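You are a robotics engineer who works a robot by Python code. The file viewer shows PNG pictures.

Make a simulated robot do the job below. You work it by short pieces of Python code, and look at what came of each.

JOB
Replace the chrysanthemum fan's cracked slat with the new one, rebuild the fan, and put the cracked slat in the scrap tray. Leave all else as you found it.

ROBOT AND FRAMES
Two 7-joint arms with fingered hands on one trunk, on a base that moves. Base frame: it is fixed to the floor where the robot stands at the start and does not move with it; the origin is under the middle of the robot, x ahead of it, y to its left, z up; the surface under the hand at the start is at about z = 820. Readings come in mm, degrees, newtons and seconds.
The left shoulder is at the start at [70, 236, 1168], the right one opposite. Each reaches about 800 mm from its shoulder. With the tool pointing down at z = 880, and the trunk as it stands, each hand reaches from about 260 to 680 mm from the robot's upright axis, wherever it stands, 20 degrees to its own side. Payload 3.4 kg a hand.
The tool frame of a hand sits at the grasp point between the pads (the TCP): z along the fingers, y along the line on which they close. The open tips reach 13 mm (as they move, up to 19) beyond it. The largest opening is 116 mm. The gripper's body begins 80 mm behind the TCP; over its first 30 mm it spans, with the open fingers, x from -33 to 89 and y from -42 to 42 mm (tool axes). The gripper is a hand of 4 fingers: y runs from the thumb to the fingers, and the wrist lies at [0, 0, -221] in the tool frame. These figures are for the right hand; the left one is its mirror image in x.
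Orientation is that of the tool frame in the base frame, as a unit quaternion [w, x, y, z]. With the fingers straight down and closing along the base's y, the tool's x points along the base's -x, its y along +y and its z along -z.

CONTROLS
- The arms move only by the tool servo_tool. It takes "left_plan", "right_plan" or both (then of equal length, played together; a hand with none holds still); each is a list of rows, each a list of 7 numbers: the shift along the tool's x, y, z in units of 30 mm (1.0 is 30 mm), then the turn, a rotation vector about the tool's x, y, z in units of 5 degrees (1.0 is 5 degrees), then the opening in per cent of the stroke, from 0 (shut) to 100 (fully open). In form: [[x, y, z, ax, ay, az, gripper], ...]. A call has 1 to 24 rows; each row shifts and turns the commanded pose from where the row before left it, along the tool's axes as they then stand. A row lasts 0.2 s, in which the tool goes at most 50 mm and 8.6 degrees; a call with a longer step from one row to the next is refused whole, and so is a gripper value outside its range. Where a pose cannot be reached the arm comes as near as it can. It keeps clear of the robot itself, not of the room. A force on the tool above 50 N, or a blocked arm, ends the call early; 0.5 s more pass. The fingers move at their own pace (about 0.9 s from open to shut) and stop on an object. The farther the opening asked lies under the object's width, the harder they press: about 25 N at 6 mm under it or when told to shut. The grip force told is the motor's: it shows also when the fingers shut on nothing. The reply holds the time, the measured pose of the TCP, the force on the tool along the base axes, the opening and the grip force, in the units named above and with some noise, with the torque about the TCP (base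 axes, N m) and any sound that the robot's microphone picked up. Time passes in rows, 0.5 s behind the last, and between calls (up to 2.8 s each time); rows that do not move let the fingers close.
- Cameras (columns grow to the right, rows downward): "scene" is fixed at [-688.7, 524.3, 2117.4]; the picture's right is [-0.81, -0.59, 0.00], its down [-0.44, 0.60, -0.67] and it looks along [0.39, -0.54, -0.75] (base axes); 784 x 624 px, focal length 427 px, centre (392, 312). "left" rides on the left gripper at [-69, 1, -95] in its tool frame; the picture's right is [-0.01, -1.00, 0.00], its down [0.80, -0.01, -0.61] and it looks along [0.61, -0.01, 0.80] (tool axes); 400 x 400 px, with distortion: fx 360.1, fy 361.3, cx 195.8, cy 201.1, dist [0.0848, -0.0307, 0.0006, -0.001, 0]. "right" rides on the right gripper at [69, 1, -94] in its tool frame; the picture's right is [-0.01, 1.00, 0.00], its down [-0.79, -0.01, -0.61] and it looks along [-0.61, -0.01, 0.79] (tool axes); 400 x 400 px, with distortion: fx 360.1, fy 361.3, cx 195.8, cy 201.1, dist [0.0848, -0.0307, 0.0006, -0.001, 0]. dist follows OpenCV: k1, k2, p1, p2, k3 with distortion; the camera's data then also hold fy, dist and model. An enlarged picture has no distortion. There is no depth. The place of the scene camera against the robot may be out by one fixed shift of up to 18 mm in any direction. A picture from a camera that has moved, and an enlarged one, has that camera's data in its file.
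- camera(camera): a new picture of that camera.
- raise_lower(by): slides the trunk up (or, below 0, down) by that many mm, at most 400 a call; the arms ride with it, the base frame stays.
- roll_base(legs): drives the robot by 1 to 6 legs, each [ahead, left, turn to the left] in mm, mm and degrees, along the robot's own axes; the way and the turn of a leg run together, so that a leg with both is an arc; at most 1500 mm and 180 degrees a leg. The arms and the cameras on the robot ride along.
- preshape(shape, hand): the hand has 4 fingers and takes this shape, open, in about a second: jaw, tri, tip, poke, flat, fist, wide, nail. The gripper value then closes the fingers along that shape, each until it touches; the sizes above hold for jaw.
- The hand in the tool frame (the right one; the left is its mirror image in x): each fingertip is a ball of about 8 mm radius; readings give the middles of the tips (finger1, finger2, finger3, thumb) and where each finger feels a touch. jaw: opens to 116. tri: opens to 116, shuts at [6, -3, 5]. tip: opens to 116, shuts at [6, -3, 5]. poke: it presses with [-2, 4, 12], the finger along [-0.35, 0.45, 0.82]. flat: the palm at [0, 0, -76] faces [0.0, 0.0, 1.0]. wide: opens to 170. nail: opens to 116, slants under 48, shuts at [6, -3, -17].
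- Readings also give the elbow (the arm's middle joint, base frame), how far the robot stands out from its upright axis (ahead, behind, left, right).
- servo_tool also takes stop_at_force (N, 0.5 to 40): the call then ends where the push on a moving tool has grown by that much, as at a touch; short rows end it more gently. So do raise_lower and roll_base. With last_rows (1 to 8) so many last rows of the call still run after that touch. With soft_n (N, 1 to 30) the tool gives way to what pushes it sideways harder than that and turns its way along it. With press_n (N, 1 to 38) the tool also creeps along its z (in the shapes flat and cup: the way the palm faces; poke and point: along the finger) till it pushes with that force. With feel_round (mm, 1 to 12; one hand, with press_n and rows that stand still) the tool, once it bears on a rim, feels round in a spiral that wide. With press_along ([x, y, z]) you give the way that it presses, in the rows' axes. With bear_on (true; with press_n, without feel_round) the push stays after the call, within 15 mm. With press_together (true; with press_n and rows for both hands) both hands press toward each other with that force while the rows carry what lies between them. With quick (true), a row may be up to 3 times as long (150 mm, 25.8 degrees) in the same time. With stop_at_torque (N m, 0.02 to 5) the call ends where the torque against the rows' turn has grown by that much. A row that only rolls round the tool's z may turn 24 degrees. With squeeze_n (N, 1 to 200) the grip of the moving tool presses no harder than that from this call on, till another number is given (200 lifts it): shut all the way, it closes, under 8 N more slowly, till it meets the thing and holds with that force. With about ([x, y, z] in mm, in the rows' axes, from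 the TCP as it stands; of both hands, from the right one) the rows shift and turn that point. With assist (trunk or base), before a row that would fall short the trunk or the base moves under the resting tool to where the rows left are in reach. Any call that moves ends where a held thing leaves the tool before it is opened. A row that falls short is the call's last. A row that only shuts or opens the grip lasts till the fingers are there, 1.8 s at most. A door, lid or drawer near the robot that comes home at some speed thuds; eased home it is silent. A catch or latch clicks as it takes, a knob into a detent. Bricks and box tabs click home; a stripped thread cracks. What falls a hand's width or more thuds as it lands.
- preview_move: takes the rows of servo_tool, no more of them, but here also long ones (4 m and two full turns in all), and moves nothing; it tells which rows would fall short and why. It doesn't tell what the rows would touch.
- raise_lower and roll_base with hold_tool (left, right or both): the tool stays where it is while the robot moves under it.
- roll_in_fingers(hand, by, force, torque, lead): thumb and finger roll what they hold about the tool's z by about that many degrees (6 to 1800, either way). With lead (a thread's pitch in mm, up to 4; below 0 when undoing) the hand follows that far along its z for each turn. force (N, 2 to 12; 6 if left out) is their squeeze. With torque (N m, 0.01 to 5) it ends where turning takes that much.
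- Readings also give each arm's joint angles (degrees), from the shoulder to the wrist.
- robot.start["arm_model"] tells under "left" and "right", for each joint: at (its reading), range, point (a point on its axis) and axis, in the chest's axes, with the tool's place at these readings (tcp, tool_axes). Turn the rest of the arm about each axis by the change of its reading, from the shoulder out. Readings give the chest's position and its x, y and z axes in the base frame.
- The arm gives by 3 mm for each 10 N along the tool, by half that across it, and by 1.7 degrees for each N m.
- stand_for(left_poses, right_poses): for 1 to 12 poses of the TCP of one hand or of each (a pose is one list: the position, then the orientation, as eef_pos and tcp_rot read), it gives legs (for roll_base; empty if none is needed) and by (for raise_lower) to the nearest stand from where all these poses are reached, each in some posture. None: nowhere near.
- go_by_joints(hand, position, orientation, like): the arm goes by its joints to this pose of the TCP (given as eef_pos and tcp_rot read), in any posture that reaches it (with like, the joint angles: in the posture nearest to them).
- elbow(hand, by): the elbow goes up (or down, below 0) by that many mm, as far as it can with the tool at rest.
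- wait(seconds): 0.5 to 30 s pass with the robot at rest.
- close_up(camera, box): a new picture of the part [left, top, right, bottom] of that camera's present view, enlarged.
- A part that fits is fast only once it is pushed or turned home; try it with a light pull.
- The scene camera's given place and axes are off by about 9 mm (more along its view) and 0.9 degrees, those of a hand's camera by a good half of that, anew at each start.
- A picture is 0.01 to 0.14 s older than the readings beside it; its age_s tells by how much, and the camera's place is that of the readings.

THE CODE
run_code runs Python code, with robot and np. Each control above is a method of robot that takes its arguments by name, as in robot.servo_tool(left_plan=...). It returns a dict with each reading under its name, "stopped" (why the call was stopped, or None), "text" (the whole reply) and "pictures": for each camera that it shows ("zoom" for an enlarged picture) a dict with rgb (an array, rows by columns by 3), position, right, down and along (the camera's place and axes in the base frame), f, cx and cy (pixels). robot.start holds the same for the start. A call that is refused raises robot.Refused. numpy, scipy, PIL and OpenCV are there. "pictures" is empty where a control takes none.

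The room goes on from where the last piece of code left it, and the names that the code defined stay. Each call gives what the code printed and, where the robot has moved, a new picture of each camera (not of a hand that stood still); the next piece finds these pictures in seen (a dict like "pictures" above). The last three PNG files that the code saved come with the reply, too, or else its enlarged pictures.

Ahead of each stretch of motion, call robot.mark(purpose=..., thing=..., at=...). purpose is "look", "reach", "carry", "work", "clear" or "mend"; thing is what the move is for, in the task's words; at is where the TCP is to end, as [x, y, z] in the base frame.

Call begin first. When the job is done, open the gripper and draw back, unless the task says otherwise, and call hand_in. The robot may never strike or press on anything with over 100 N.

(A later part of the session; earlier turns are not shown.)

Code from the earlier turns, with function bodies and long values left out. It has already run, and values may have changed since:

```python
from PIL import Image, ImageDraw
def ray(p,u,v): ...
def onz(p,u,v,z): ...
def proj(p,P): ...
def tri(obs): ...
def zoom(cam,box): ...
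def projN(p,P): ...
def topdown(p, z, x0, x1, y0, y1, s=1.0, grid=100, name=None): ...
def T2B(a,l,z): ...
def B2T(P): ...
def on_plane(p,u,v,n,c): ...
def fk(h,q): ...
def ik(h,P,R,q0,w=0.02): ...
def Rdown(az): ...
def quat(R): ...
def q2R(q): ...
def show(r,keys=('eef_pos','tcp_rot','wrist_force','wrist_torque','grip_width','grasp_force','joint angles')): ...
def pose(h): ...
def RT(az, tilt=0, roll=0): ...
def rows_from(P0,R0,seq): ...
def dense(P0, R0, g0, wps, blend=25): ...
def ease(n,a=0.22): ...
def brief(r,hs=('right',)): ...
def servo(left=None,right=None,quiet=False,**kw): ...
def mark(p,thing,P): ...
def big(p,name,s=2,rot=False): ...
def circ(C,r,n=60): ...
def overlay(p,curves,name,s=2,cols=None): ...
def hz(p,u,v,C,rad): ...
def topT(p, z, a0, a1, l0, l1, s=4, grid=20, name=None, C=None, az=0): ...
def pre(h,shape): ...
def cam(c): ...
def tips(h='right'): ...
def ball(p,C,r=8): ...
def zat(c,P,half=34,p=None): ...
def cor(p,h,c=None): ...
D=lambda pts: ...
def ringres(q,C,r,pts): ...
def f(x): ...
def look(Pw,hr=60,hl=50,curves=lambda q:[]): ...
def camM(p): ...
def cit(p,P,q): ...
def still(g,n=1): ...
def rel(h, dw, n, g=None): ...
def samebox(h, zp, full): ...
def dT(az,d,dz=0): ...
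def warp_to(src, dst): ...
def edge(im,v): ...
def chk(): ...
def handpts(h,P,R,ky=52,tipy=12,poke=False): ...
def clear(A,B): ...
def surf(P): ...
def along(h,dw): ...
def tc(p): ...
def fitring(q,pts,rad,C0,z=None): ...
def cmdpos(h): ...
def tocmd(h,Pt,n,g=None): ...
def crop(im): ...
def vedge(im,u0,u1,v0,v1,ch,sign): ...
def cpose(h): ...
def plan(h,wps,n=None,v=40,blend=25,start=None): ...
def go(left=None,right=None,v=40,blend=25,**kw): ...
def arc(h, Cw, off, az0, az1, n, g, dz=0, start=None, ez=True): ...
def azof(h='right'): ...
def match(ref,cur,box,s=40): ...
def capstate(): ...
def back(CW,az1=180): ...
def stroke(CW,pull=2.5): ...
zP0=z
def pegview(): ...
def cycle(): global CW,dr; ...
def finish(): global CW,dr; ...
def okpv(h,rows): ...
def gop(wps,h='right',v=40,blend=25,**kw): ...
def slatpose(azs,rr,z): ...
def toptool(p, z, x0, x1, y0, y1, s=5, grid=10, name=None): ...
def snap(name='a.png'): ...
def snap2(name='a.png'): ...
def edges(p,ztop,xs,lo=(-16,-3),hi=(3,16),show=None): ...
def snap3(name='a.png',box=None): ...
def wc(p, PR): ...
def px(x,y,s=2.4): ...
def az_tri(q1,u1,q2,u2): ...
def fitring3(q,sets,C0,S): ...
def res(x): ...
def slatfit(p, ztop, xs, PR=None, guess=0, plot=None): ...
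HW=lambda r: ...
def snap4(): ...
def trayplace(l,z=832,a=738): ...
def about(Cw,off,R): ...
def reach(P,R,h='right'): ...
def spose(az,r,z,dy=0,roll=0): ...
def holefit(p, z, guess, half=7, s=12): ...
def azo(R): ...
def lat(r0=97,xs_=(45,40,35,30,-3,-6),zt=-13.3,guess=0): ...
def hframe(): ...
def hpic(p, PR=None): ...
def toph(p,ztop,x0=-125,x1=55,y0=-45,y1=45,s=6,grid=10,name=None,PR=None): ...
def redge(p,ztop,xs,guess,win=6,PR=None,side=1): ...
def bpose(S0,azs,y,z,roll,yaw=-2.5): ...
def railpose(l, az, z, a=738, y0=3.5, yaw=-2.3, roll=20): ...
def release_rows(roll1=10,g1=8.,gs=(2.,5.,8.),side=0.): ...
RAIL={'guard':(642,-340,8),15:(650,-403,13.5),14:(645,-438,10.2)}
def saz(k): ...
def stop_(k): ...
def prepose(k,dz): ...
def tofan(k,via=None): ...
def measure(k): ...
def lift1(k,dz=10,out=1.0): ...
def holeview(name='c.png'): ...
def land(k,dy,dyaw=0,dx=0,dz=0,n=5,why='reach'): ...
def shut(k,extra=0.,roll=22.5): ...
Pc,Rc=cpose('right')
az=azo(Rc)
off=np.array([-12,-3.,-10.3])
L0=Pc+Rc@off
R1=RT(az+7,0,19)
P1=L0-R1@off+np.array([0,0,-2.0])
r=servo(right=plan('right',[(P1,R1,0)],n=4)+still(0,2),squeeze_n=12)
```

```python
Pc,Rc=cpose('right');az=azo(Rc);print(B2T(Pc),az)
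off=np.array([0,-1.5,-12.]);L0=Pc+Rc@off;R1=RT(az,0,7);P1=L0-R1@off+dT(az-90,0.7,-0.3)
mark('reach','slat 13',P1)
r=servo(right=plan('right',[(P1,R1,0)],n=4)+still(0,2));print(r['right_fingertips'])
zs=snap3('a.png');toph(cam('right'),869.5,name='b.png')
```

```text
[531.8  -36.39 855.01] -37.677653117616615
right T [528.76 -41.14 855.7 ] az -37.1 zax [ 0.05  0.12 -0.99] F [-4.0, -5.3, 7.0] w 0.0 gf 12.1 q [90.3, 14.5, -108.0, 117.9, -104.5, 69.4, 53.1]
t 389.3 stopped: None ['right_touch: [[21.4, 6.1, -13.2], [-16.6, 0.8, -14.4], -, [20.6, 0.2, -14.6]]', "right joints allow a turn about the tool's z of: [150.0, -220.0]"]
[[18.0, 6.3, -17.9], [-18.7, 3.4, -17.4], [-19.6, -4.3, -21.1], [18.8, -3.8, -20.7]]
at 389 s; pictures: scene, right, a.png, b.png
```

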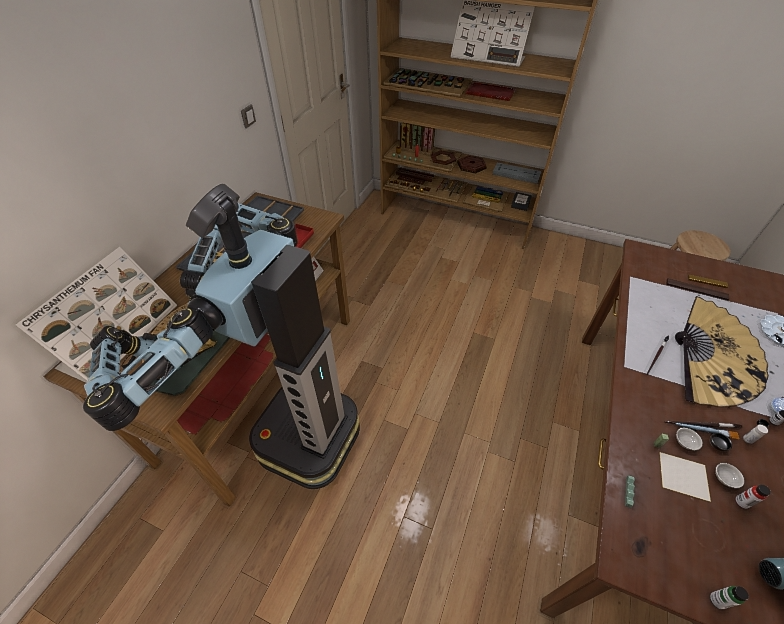

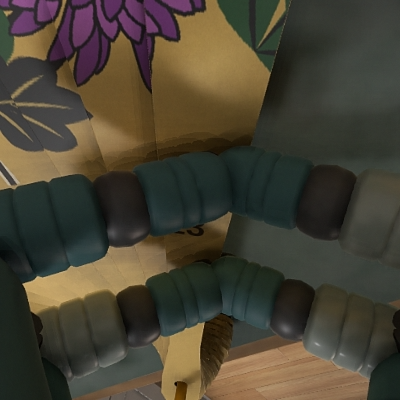

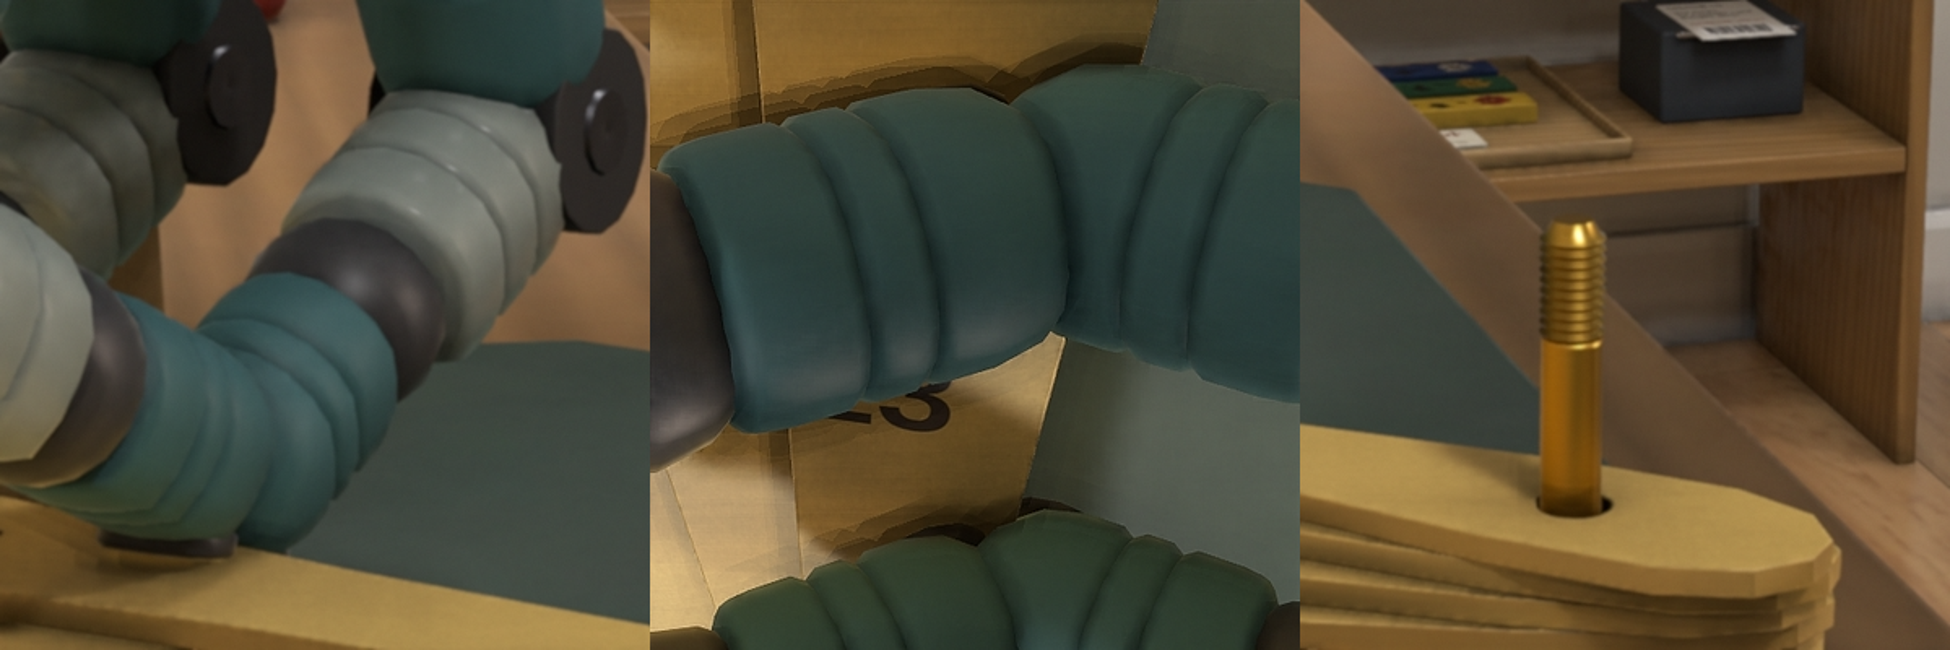

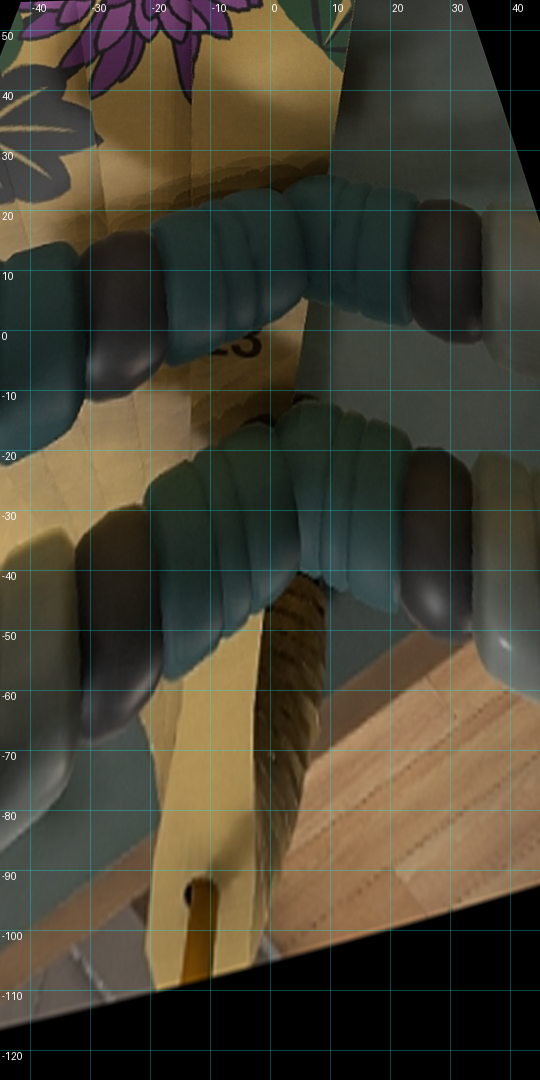

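```python
Pc,Rc=cpose('right');az=azo(Rc);print(B2T(Pc),az)
P1=Pc+np.array([0,0,2.5]);mark('reach','slat 13',P1)
r=servo(right=tocmd('right',P1,2)+still(0,2));print(r['right_fingertips'])
zs=snap3('a.png');toph(cam('right'),869.5,name='b.png')
```

```text
[530.24 -39.37 854.94] -37.13504385728893
right T [528.85 -41.67 856.9 ] az -36.9 zax [ 0.05  0.12 -0.99] F [-3.9, -3.6, 3.9] w 0.0 gf 12.1 q [90.4, 14.4, -107.9, 117.7, -104.3, 69.5, 52.7]
t 390.2 stopped: None ["right joints allow a turn about the tool's z of: [150.0, -220.0]"]
[[18.3, 4.9, -17.9], [-19.2, 5.0, -17.6], [-19.4, -3.1, -20.6], [18.6, -2.5, -19.4]]
at 390 s; pictures: scene, a.png, b.png
```

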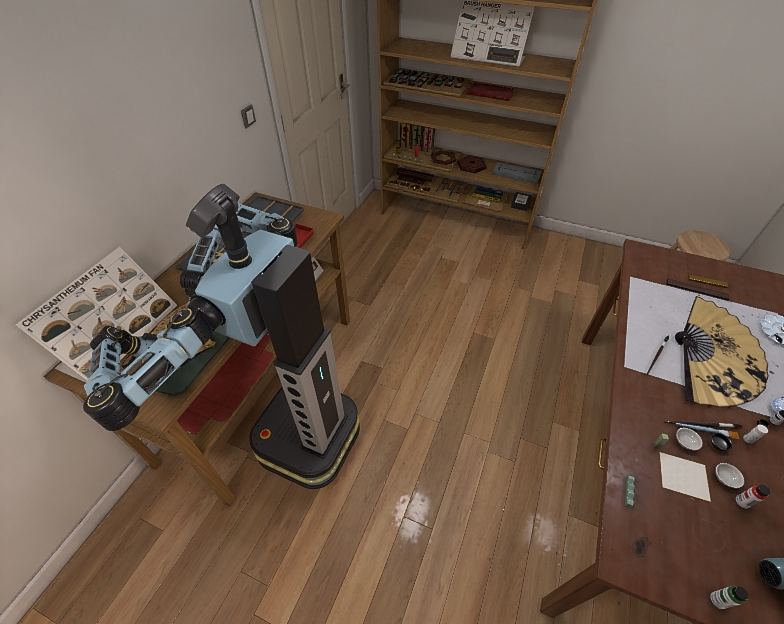

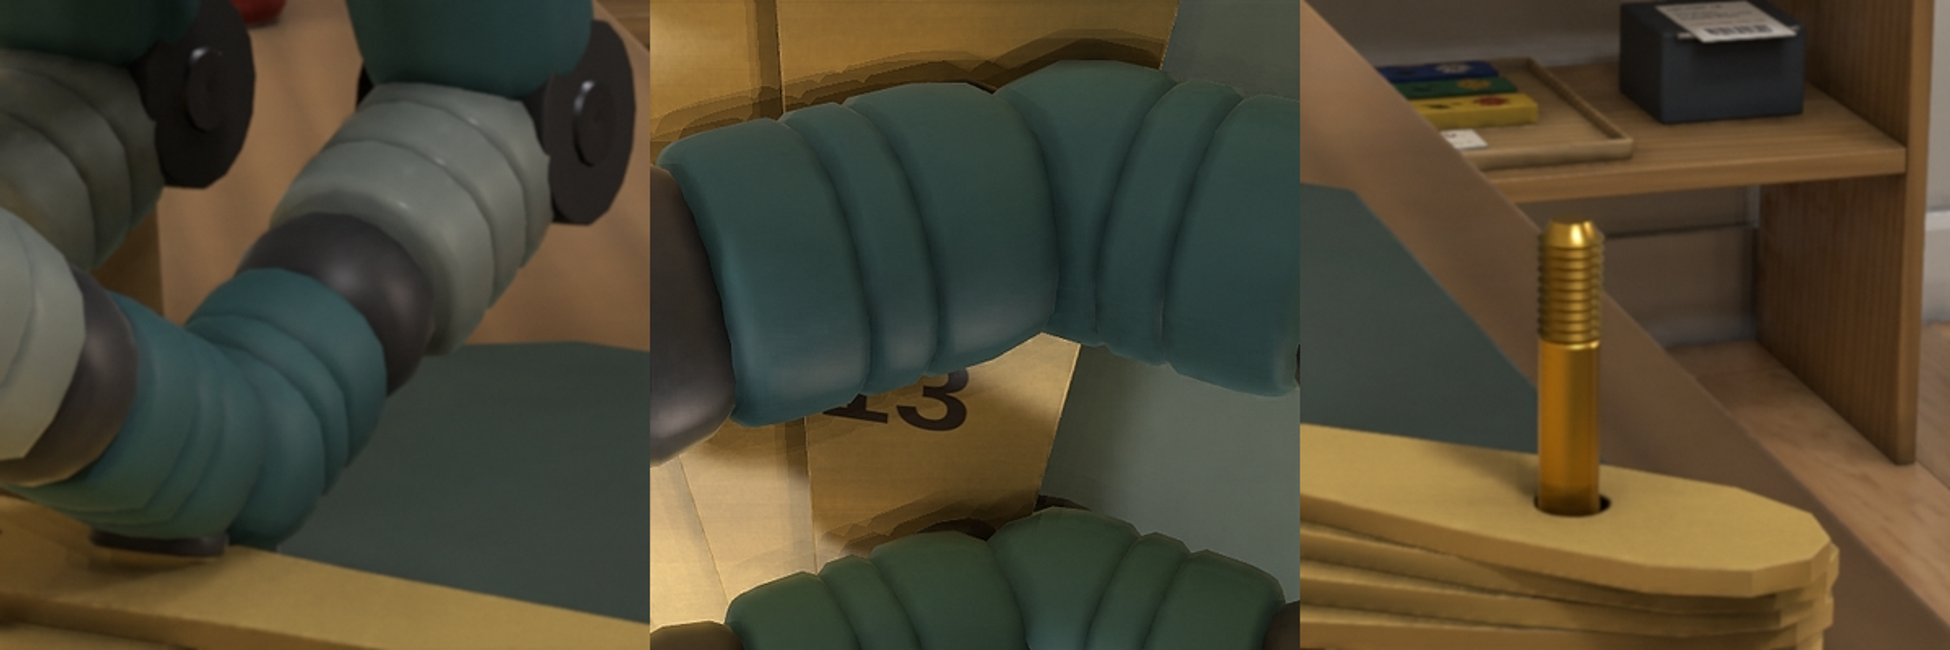

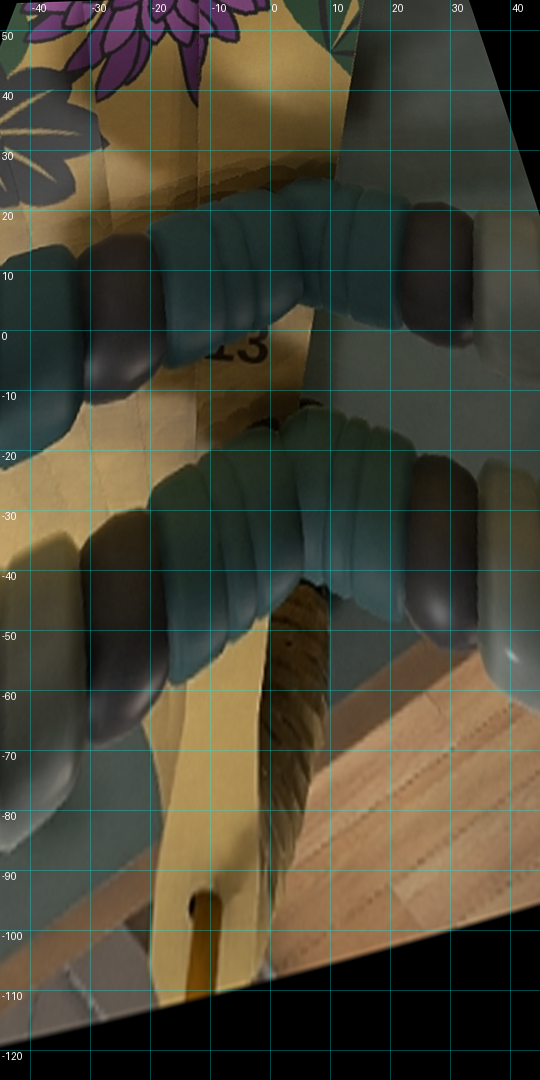

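```python
P,R=pose('right');az=azo(R)
off=np.array([19,4.,-12.]);L0=P+R@off;R1=RT(az+3,0,19);P1=L0-R1@off+dT(az-90,0.3,6.0)
mark('carry','slat 13',P1)
r=servo(right=plan('right',[(P1,R1,0)],n=5),stop_at_force=12);print(r['right_fingertips'])
zs=snap3('a.png');toph(cam('right'),875,name='b.png');holeview()
```

```text
right T [528.86 -41.16 863.3 ] az -34.2 zax [ 0.12  0.3  -0.95] F [0.2, -0.2, -0.6] w 0.0 gf 11.7 q [90.1, 22.0, -109.9, 127.7, -119.0, 63.0, 57.2]
t 391.8 stopped: None ["right joints allow a turn about the tool's z of: [160.0, -260.0]"]
[[19.3, 4.0, -17.2], [-18.8, 4.5, -17.1], [-19.4, -3.1, -20.6], [18.6, -2.5, -19.4]]
at 392 s; pictures: scene, right, a.png, b.png, c.png
```

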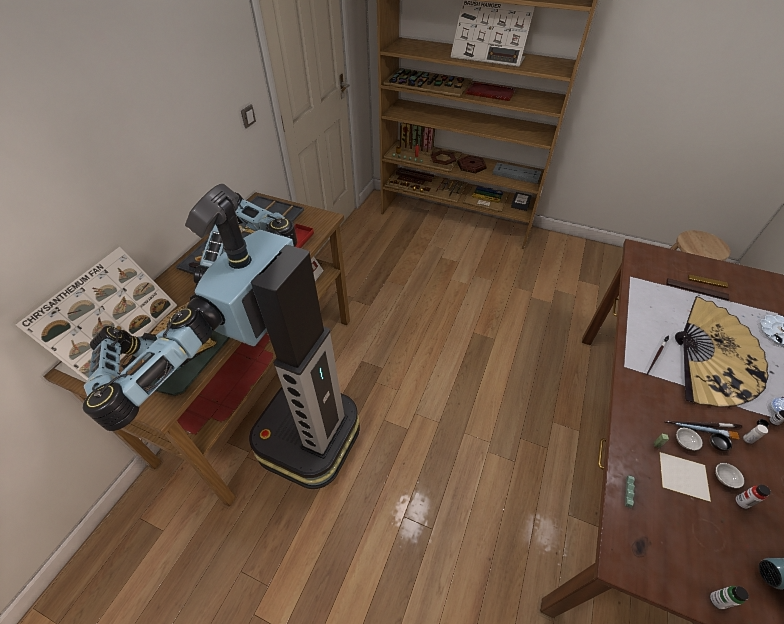

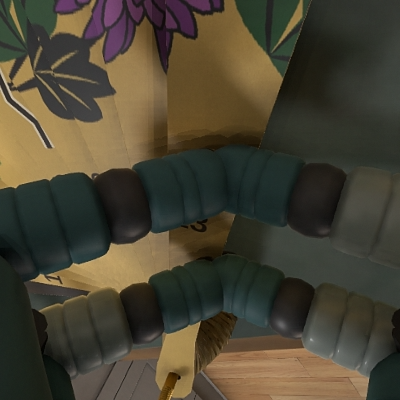

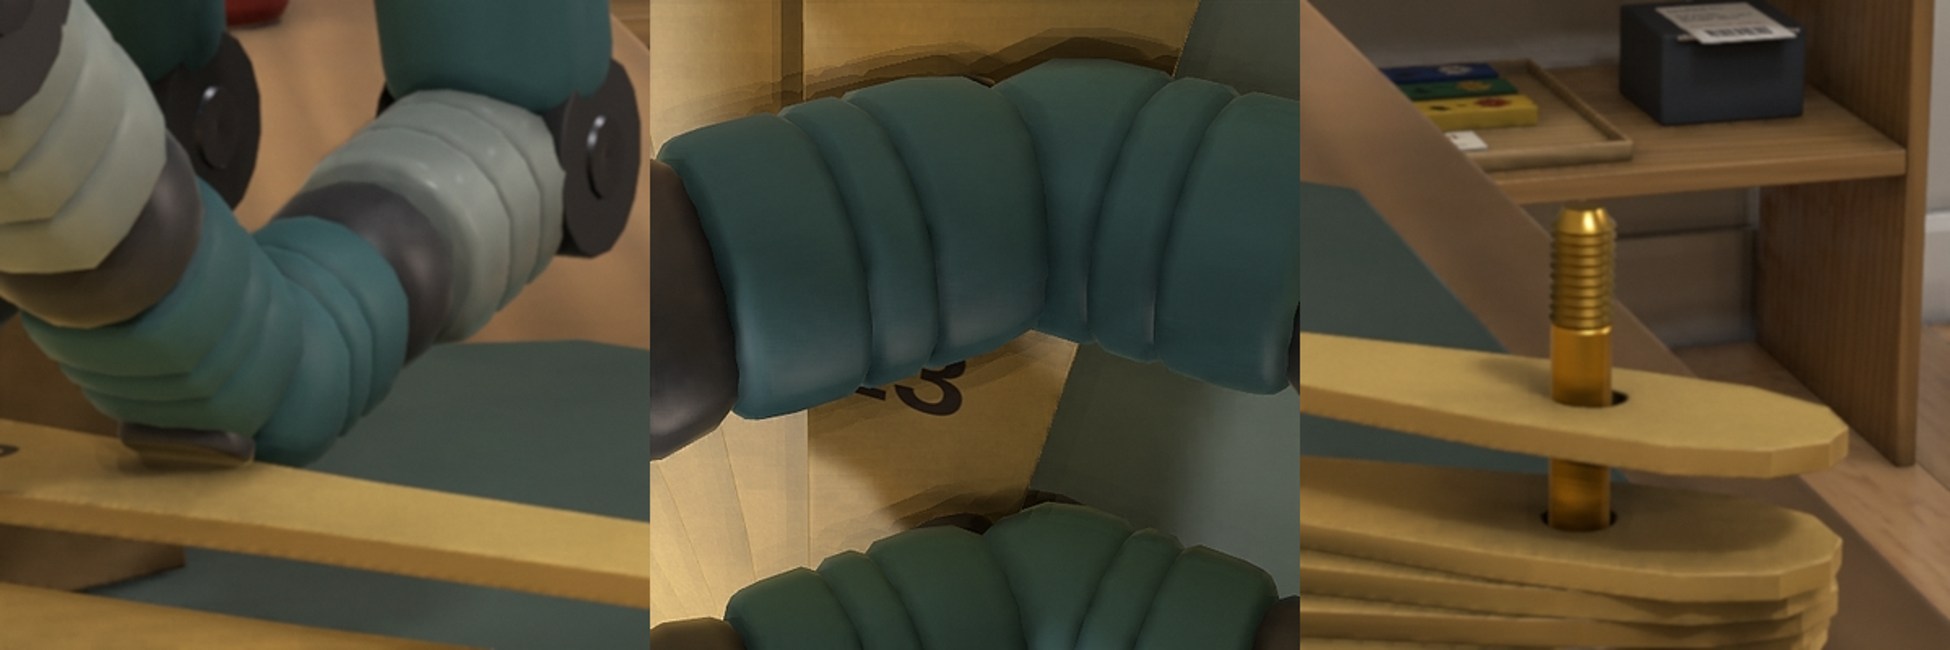

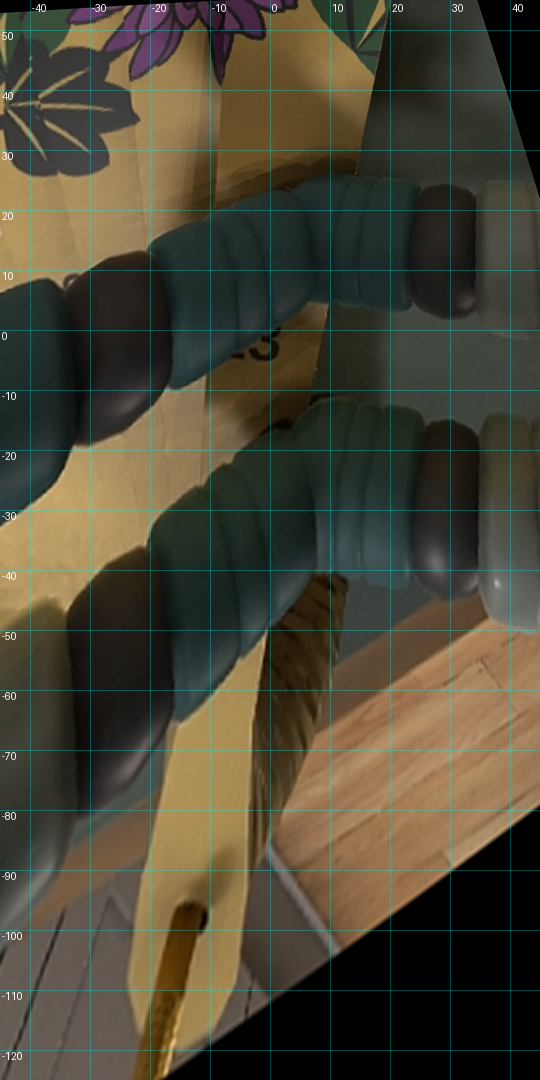

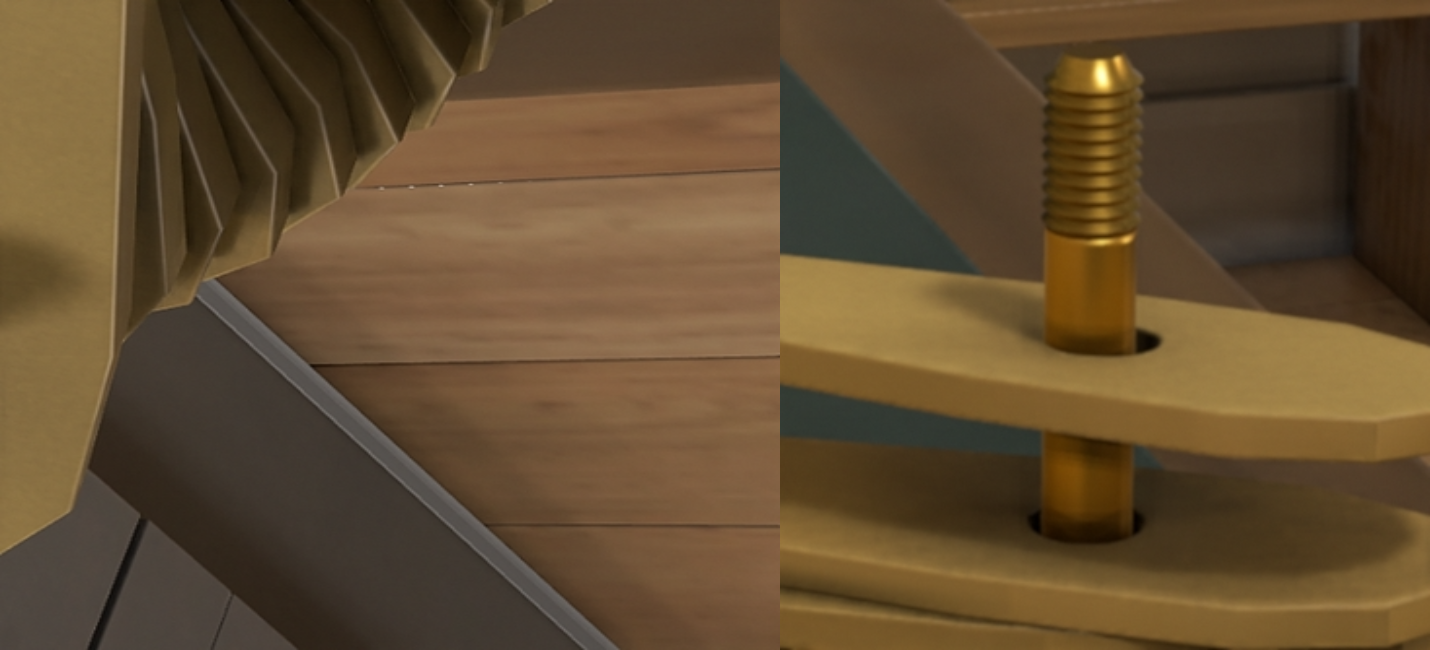

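```python
Pc,R=cpose('right');az=azo(R)
off=np.array([19,4.,-12.]);L0=Pc+R@off;R1=RT(az,0,14);Pa=L0-R1@off+dT(25,1.5,4);P1=Pa+np.array([0,0,24.])
mark('carry','slat 13',P1)
rows=plan('right',[(Pa,R1,0),(P1,R1,0)],n=8,blend=3)
r=servo(right=rows,stop_at_force=8);print(r['right_fingertips'])
def seat(name='c.png'):
    zz=zoom('left',[150,80,260,190]);Image.fromarray(np.hstack([zz['rgb'][::-1,::-1],zP0['rgb'][::-1,::-1]])).save(name)
zs=snap3('a.png');toph(cam('right'),904,name='b.png');seat()
```

```text
right T [529.16 -41.64 890.5 ] az -34.1 zax [ 0.09  0.23 -0.97] F [0.2, -0.6, 0.1] w 0.0 gf 12.0 q [93.3, 20.0, -105.2, 125.5, -107.4, 67.8, 52.9]
t 394.2 stopped: None ["right joints allow a turn about the tool's z of: [150.0, -230.0]"]
[[19.3, 4.0, -17.2], [-18.8, 4.5, -17.1], [-19.4, -3.1, -20.6], [18.9, -2.4, -18.9]]
at 394 s; pictures: scene, right, a.png, b.png, c.png
```

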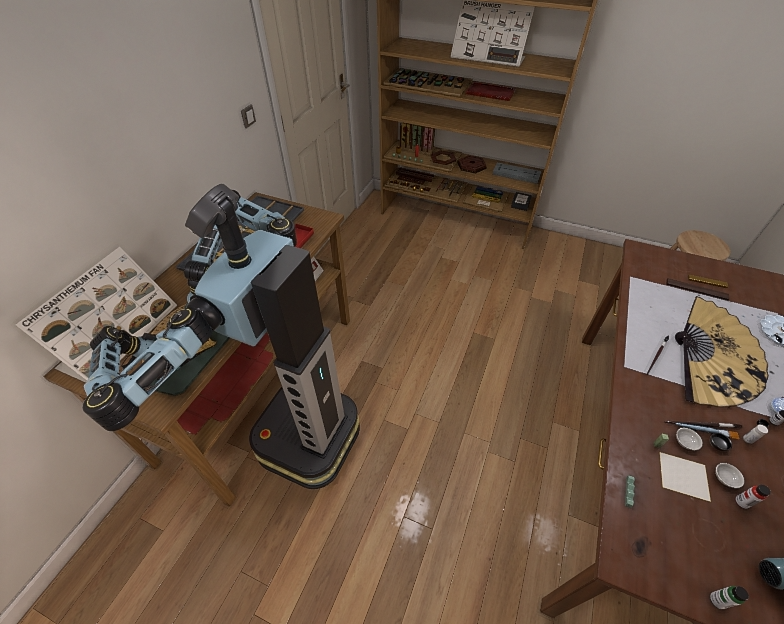

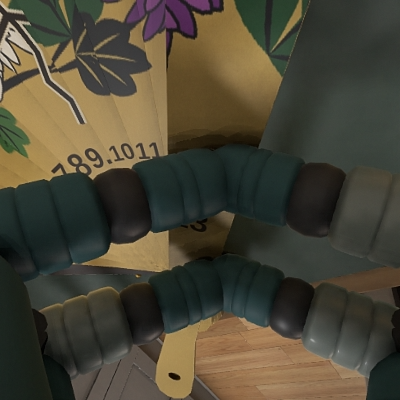

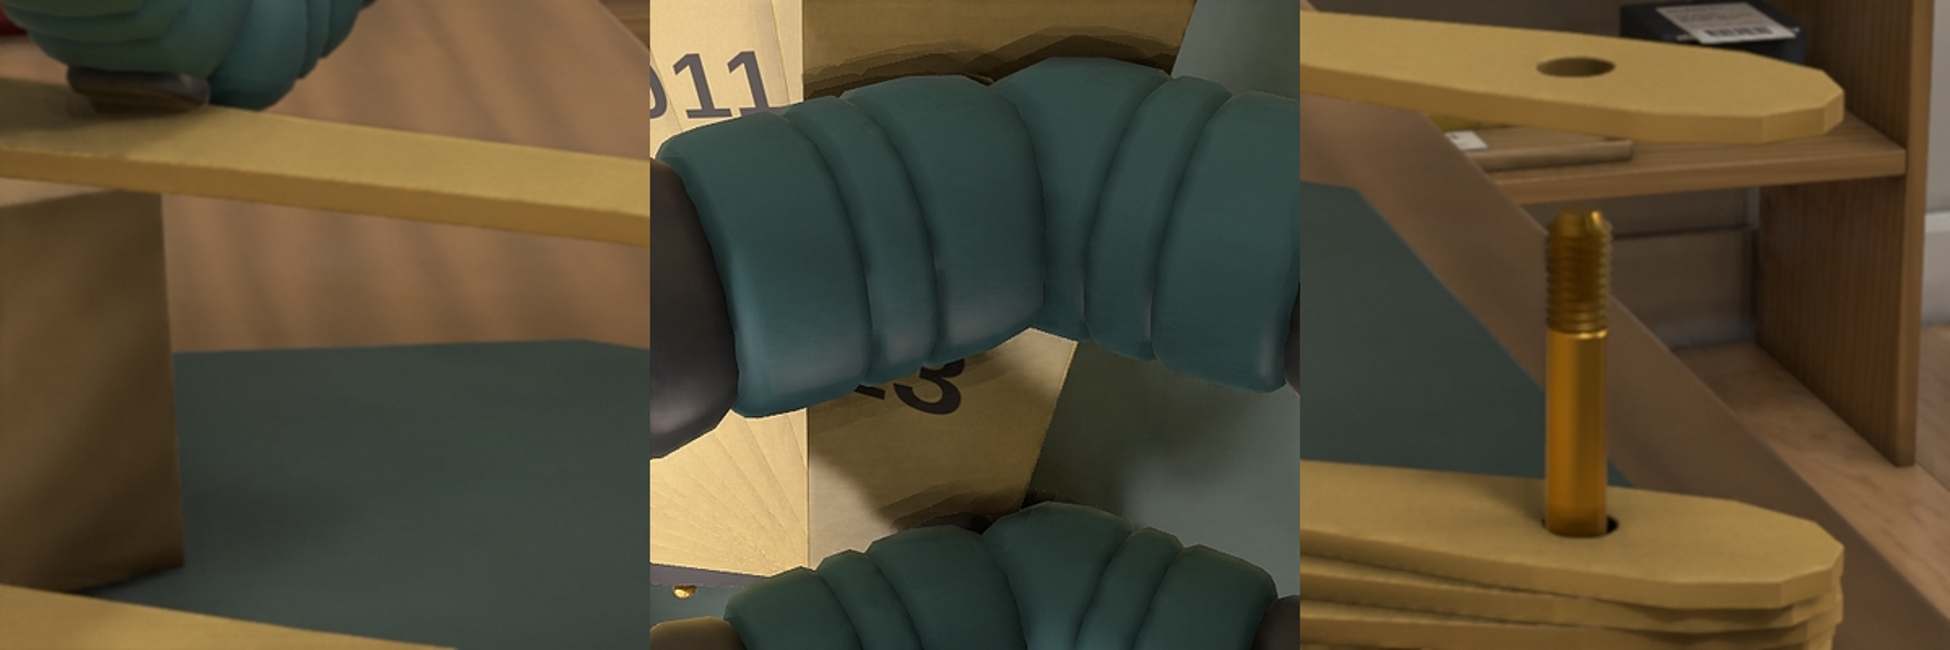

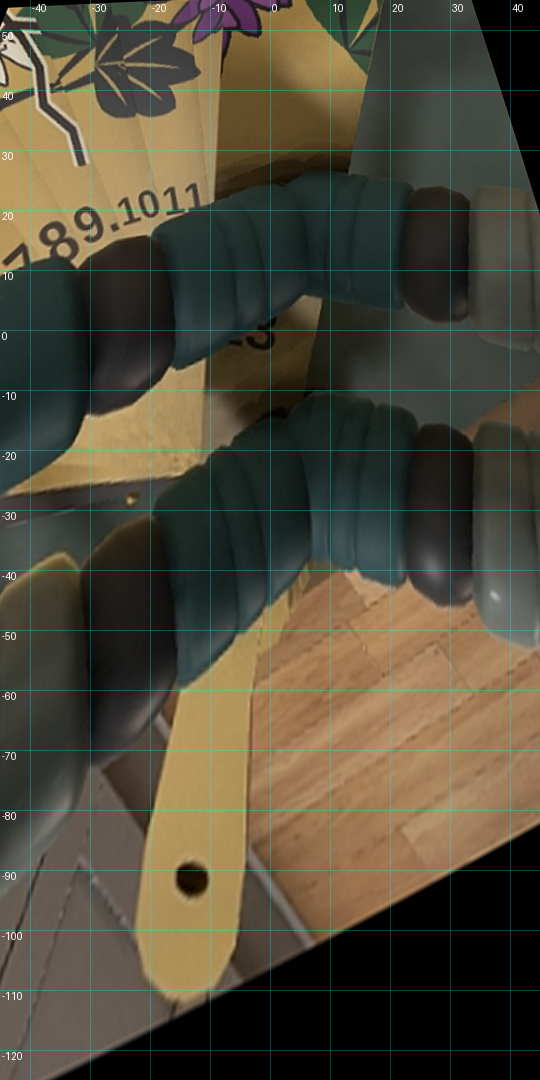

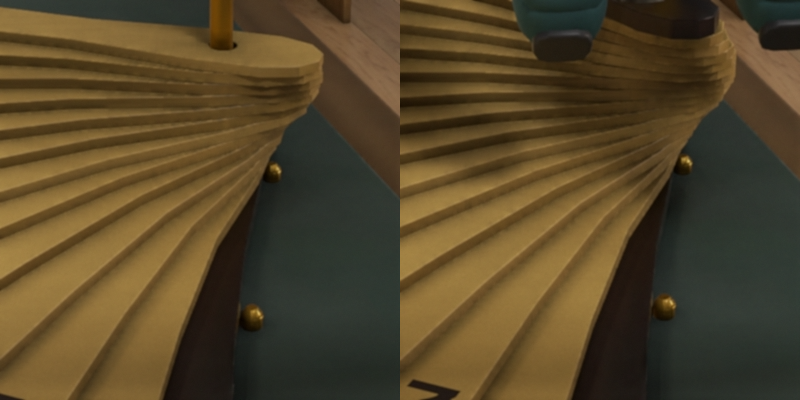

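```python
def torail(k,l,az,y0,yaw,roll,zc,look=True):
    P,R=cpose('right');a0=azo(R)
    Pt,Rt=railpose(l,az,zc,y0=y0,yaw=yaw,roll=roll);Ph=Pt+np.array([0,0,12.])
    mark('carry','slat %s'%k,Pt);Tp=B2T(P)
    r=gop([(T2B(Tp[0]+40,Tp[1]-60,max(Tp[2],890)+22),RT(a0+0.17*(az+yaw-a0),0,roll),0),(T2B(715,l+40,890),RT(az+yaw-5,0,roll),0),(Ph,Rt,0)],v=40,blend=50)
    if r['stopped']:return r
    r=servo(right=plan('right',[(Pt,Rt,0)],n=4)+still(0,1),stop_at_force=16);print(r['right_fingertips'])
    railview(l);return r
def railview(l):
    pr=cam('right');q=wc(pr,pose('right'));l0=int(round(l/20)*20);topT(q,836.8,610,820,l0-100,l0+120,4,20,'a.png');toph(pr,836.8,name='b.png')
r=torail(13,-459,8,-1.5,7.3,14,821.8)
```

```text
right T [ 740.6  -459.93  836.2 ] az 15.6 zax [-0.11  0.21 -0.97] F [-1.2, 0.2, -0.7] w 0.0 gf 12.2 q [84.3, 54.0, -105.0, 61.7, -69.2, 73.7, -103.3]
t 398.6 stopped: None ["right joints allow a turn about the tool's z of: [280.0, -70.0]"]
right T [ 738.35 -459.94  824.6 ] az 15.2 zax [-0.11  0.21 -0.97] F [-0.4, 0.0, 7.2] w 0.0 gf 11.6 q [82.7, 53.3, -104.8, 60.3, -68.9, 72.5, -103.9]
t 399.7 stopped: None ["right joints allow a turn about the tool's z of: [280.0, -70.0]"]
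[[19.3, 4.0, -17.2], [-18.5, 4.4, -17.1], [-19.4, -3.1, -20.6], [18.9, -2.4, -18.9]]
at 400 s; pictures: scene, right, a.png, b.png
```

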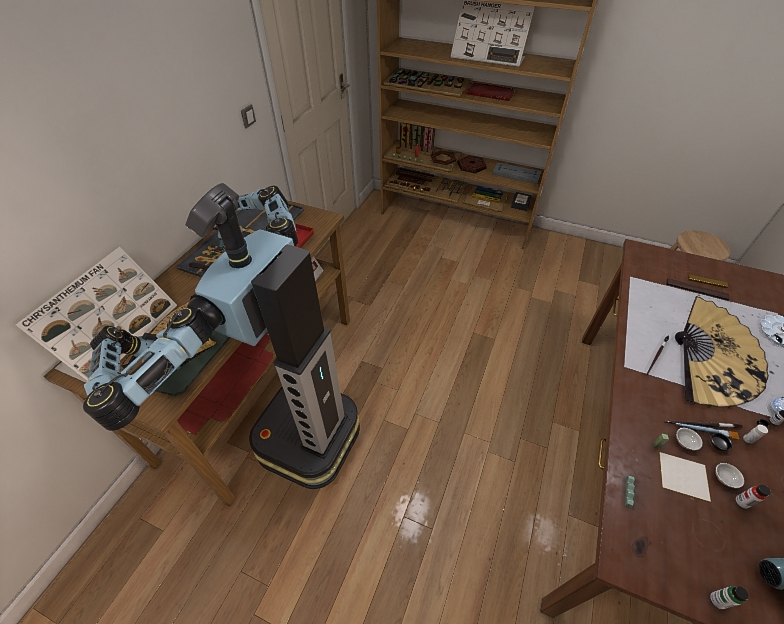

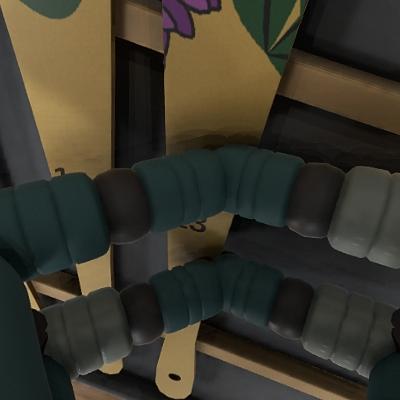

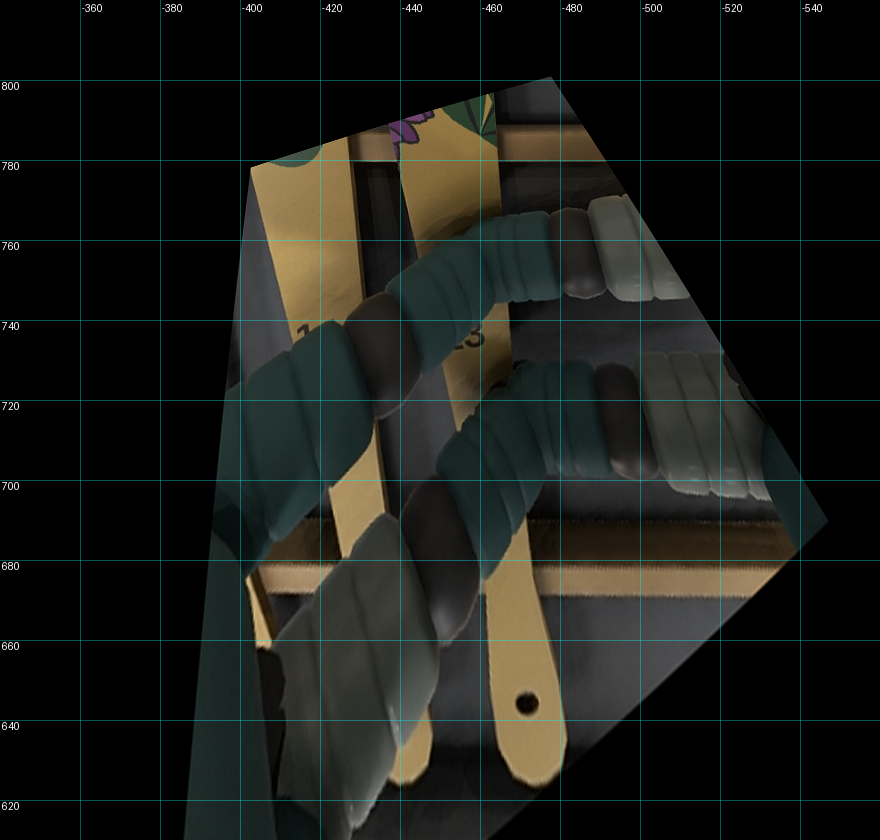

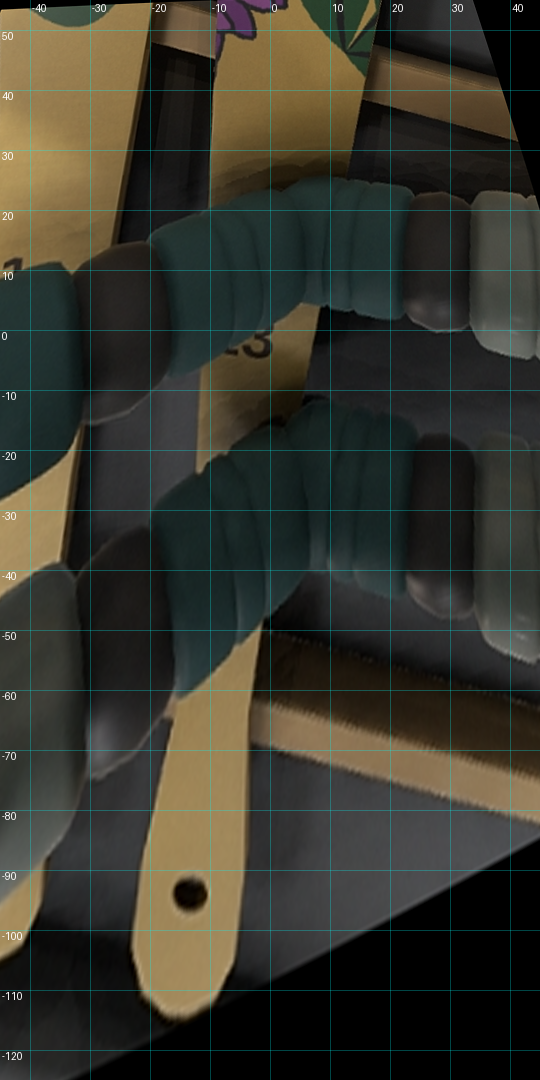

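```python
rows,P1=release_rows(roll1=8,g1=8.,side=-2.0);mark('clear','slat 13',P1);print(B2T(P1))
r=servo(right=rows+still(8,1));print(r['right_fingertips']);railview(-459)
```

```text
[ 740.21 -467.45  821.38]
right T [ 741.79 -468.4   825.3 ] az 15.1 zax [-0.07  0.13 -0.99] F [-1.7, -1.0, 6.9] w 11.7 gf 11.7 q [84.8, 54.1, -106.9, 64.5, -74.8, 70.7, -98.9]
t 401.1 stopped: None ['right_touch: [-, -, [-17.5, -10.0, -10.3], [22.6, -10.5, -10.4]]', "right joints allow a turn about the tool's z of: [280.0, -70.0]"]
[[18.9, 14.9, -18.1], [-19.1, 12.4, -17.4], [-18.3, -12.7, -17.5], [19.0, -12.5, -19.1]]
at 401 s; pictures: scene, right, a.png, b.png
```

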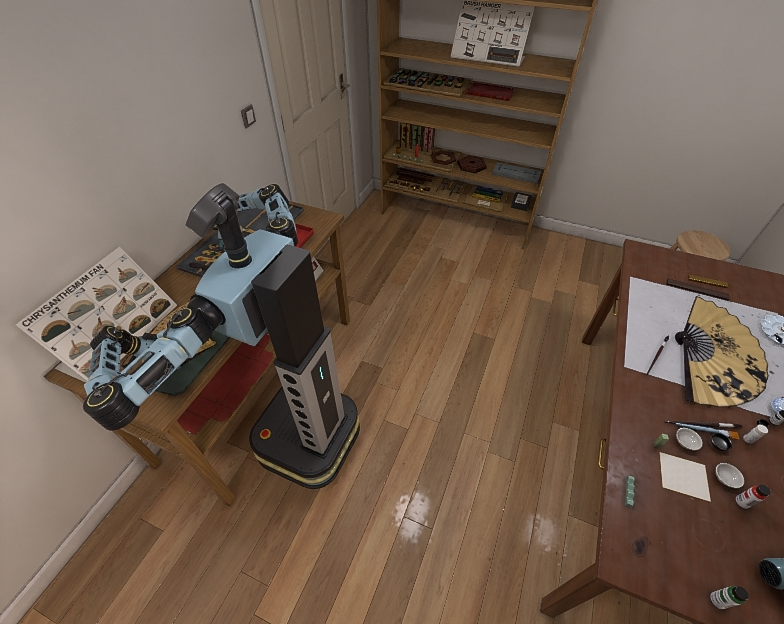

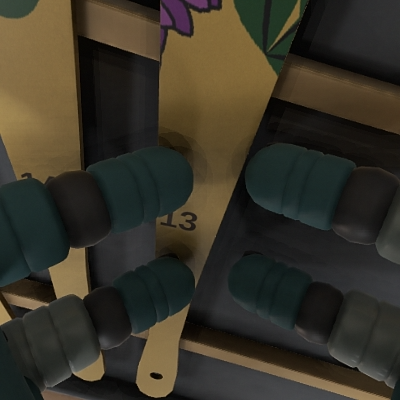

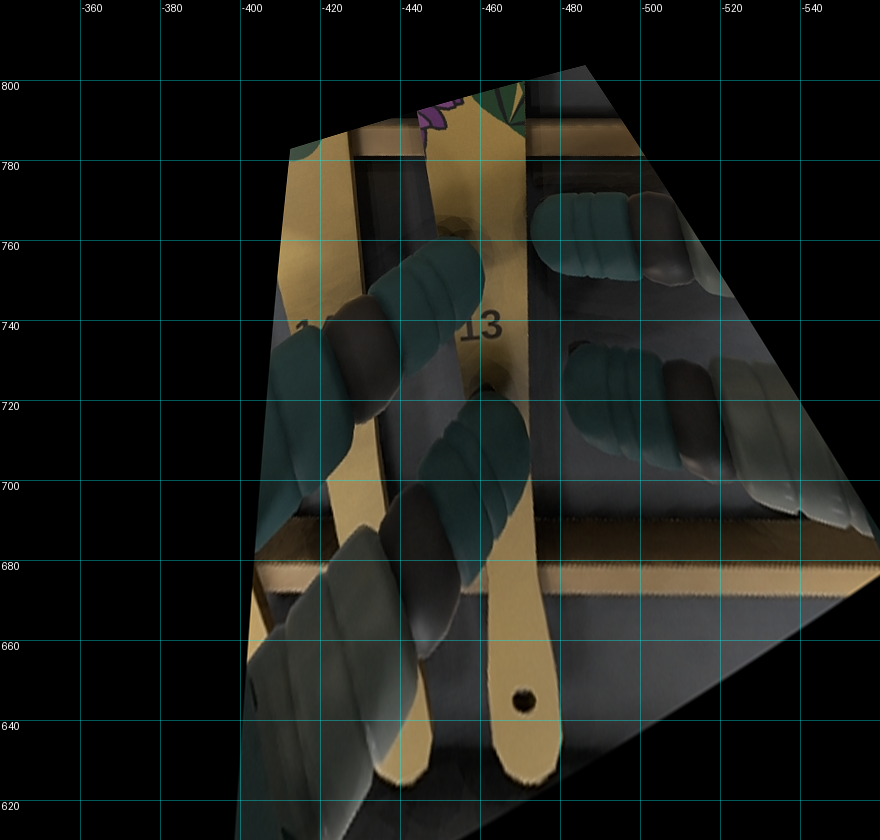

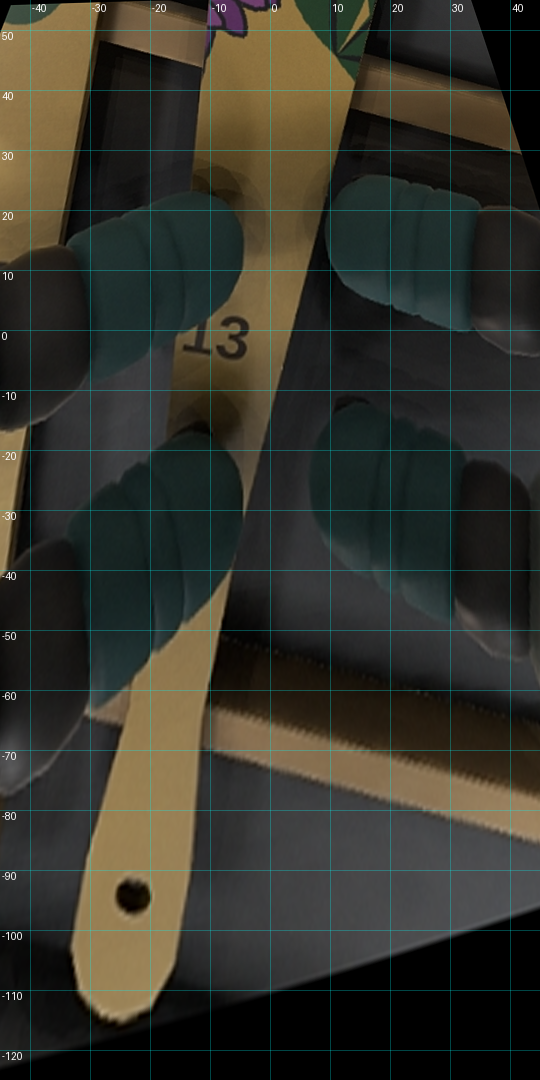

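```python
RAIL[13]=(645,-471,5.0)
PIN3=T2B(457.7,22.5,0);AZOFF=-1.2;YAW=8.5;ROLL=14
def saz(k): return (8-k)*8.6+1.7+AZOFF
def stop_(k): return 869.5-2.35*(13-k)
def prepose(k,dz):
    az=saz(k);return PIN3+dT(az,97,stop_(k)-10.8+dz)+dT(az-90,6.1),RT(az+YAW,0,ROLL)
def edgemodel(x,y0,yaw,r0=97): return y0+x*np.tan(np.radians(yaw))+np.array([HW(r0+xx) for xx in np.atleast_1d(x)])/np.cos(np.radians(yaw))
def measure(k,xs=(40,34,28,22,-12,-18,-24,-70,-76)):
    pr=cam('right');E=redge(pr,stop_(k),xs,lambda x:edgemodel(x,-6.1,YAW)[0],win=4.5);I=toph(pr,stop_(k))
    d=ImageDraw.Draw(I)
    for x,y,g in E: d.ellipse([(y+45)*6-3,(55-x)*6-3,(y+45)*6+3,(55-x)*6+3],outline=(255,0,0))
    I.save('b.png');D=E[:,1]-edgemodel(E[:,0],-6.1,YAW);print(np.c_[E,D].round(1).tolist());return E
r=tofan(12);E=measure(12);zs=snap3()
```

```text
right T [534.49 -35.66 868.8 ] az -25.4 zax [ 0.05  0.23 -0.97] F [-0.8, -0.5, -0.1] w 7.0 gf 0.0 q [92.5, 18.6, -108.7, 121.5, -106.8, 63.0, 42.1]
t 405.5 stopped: None ["right joints allow a turn about the tool's z of: [170.0, -220.0]"]
[[40.0, 10.1, 6.4, -2.9], [34.0, 8.8, 6.3, -2.8], [28.0, 7.6, 6.0, -2.7], [22.0, 6.4, 6.0, -2.5], [-12.0, -0.7, 4.5, -1.9], [-18.0, -2.0, 6.0, -1.8], [-24.0, -3.1, 7.4, -1.5], [-70.0, -10.2, 3.6, -0.1], [-76.0, -10.7, 3.2, -0.1]]
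at 406 s; pictures: scene, right, b.png, a.png
```

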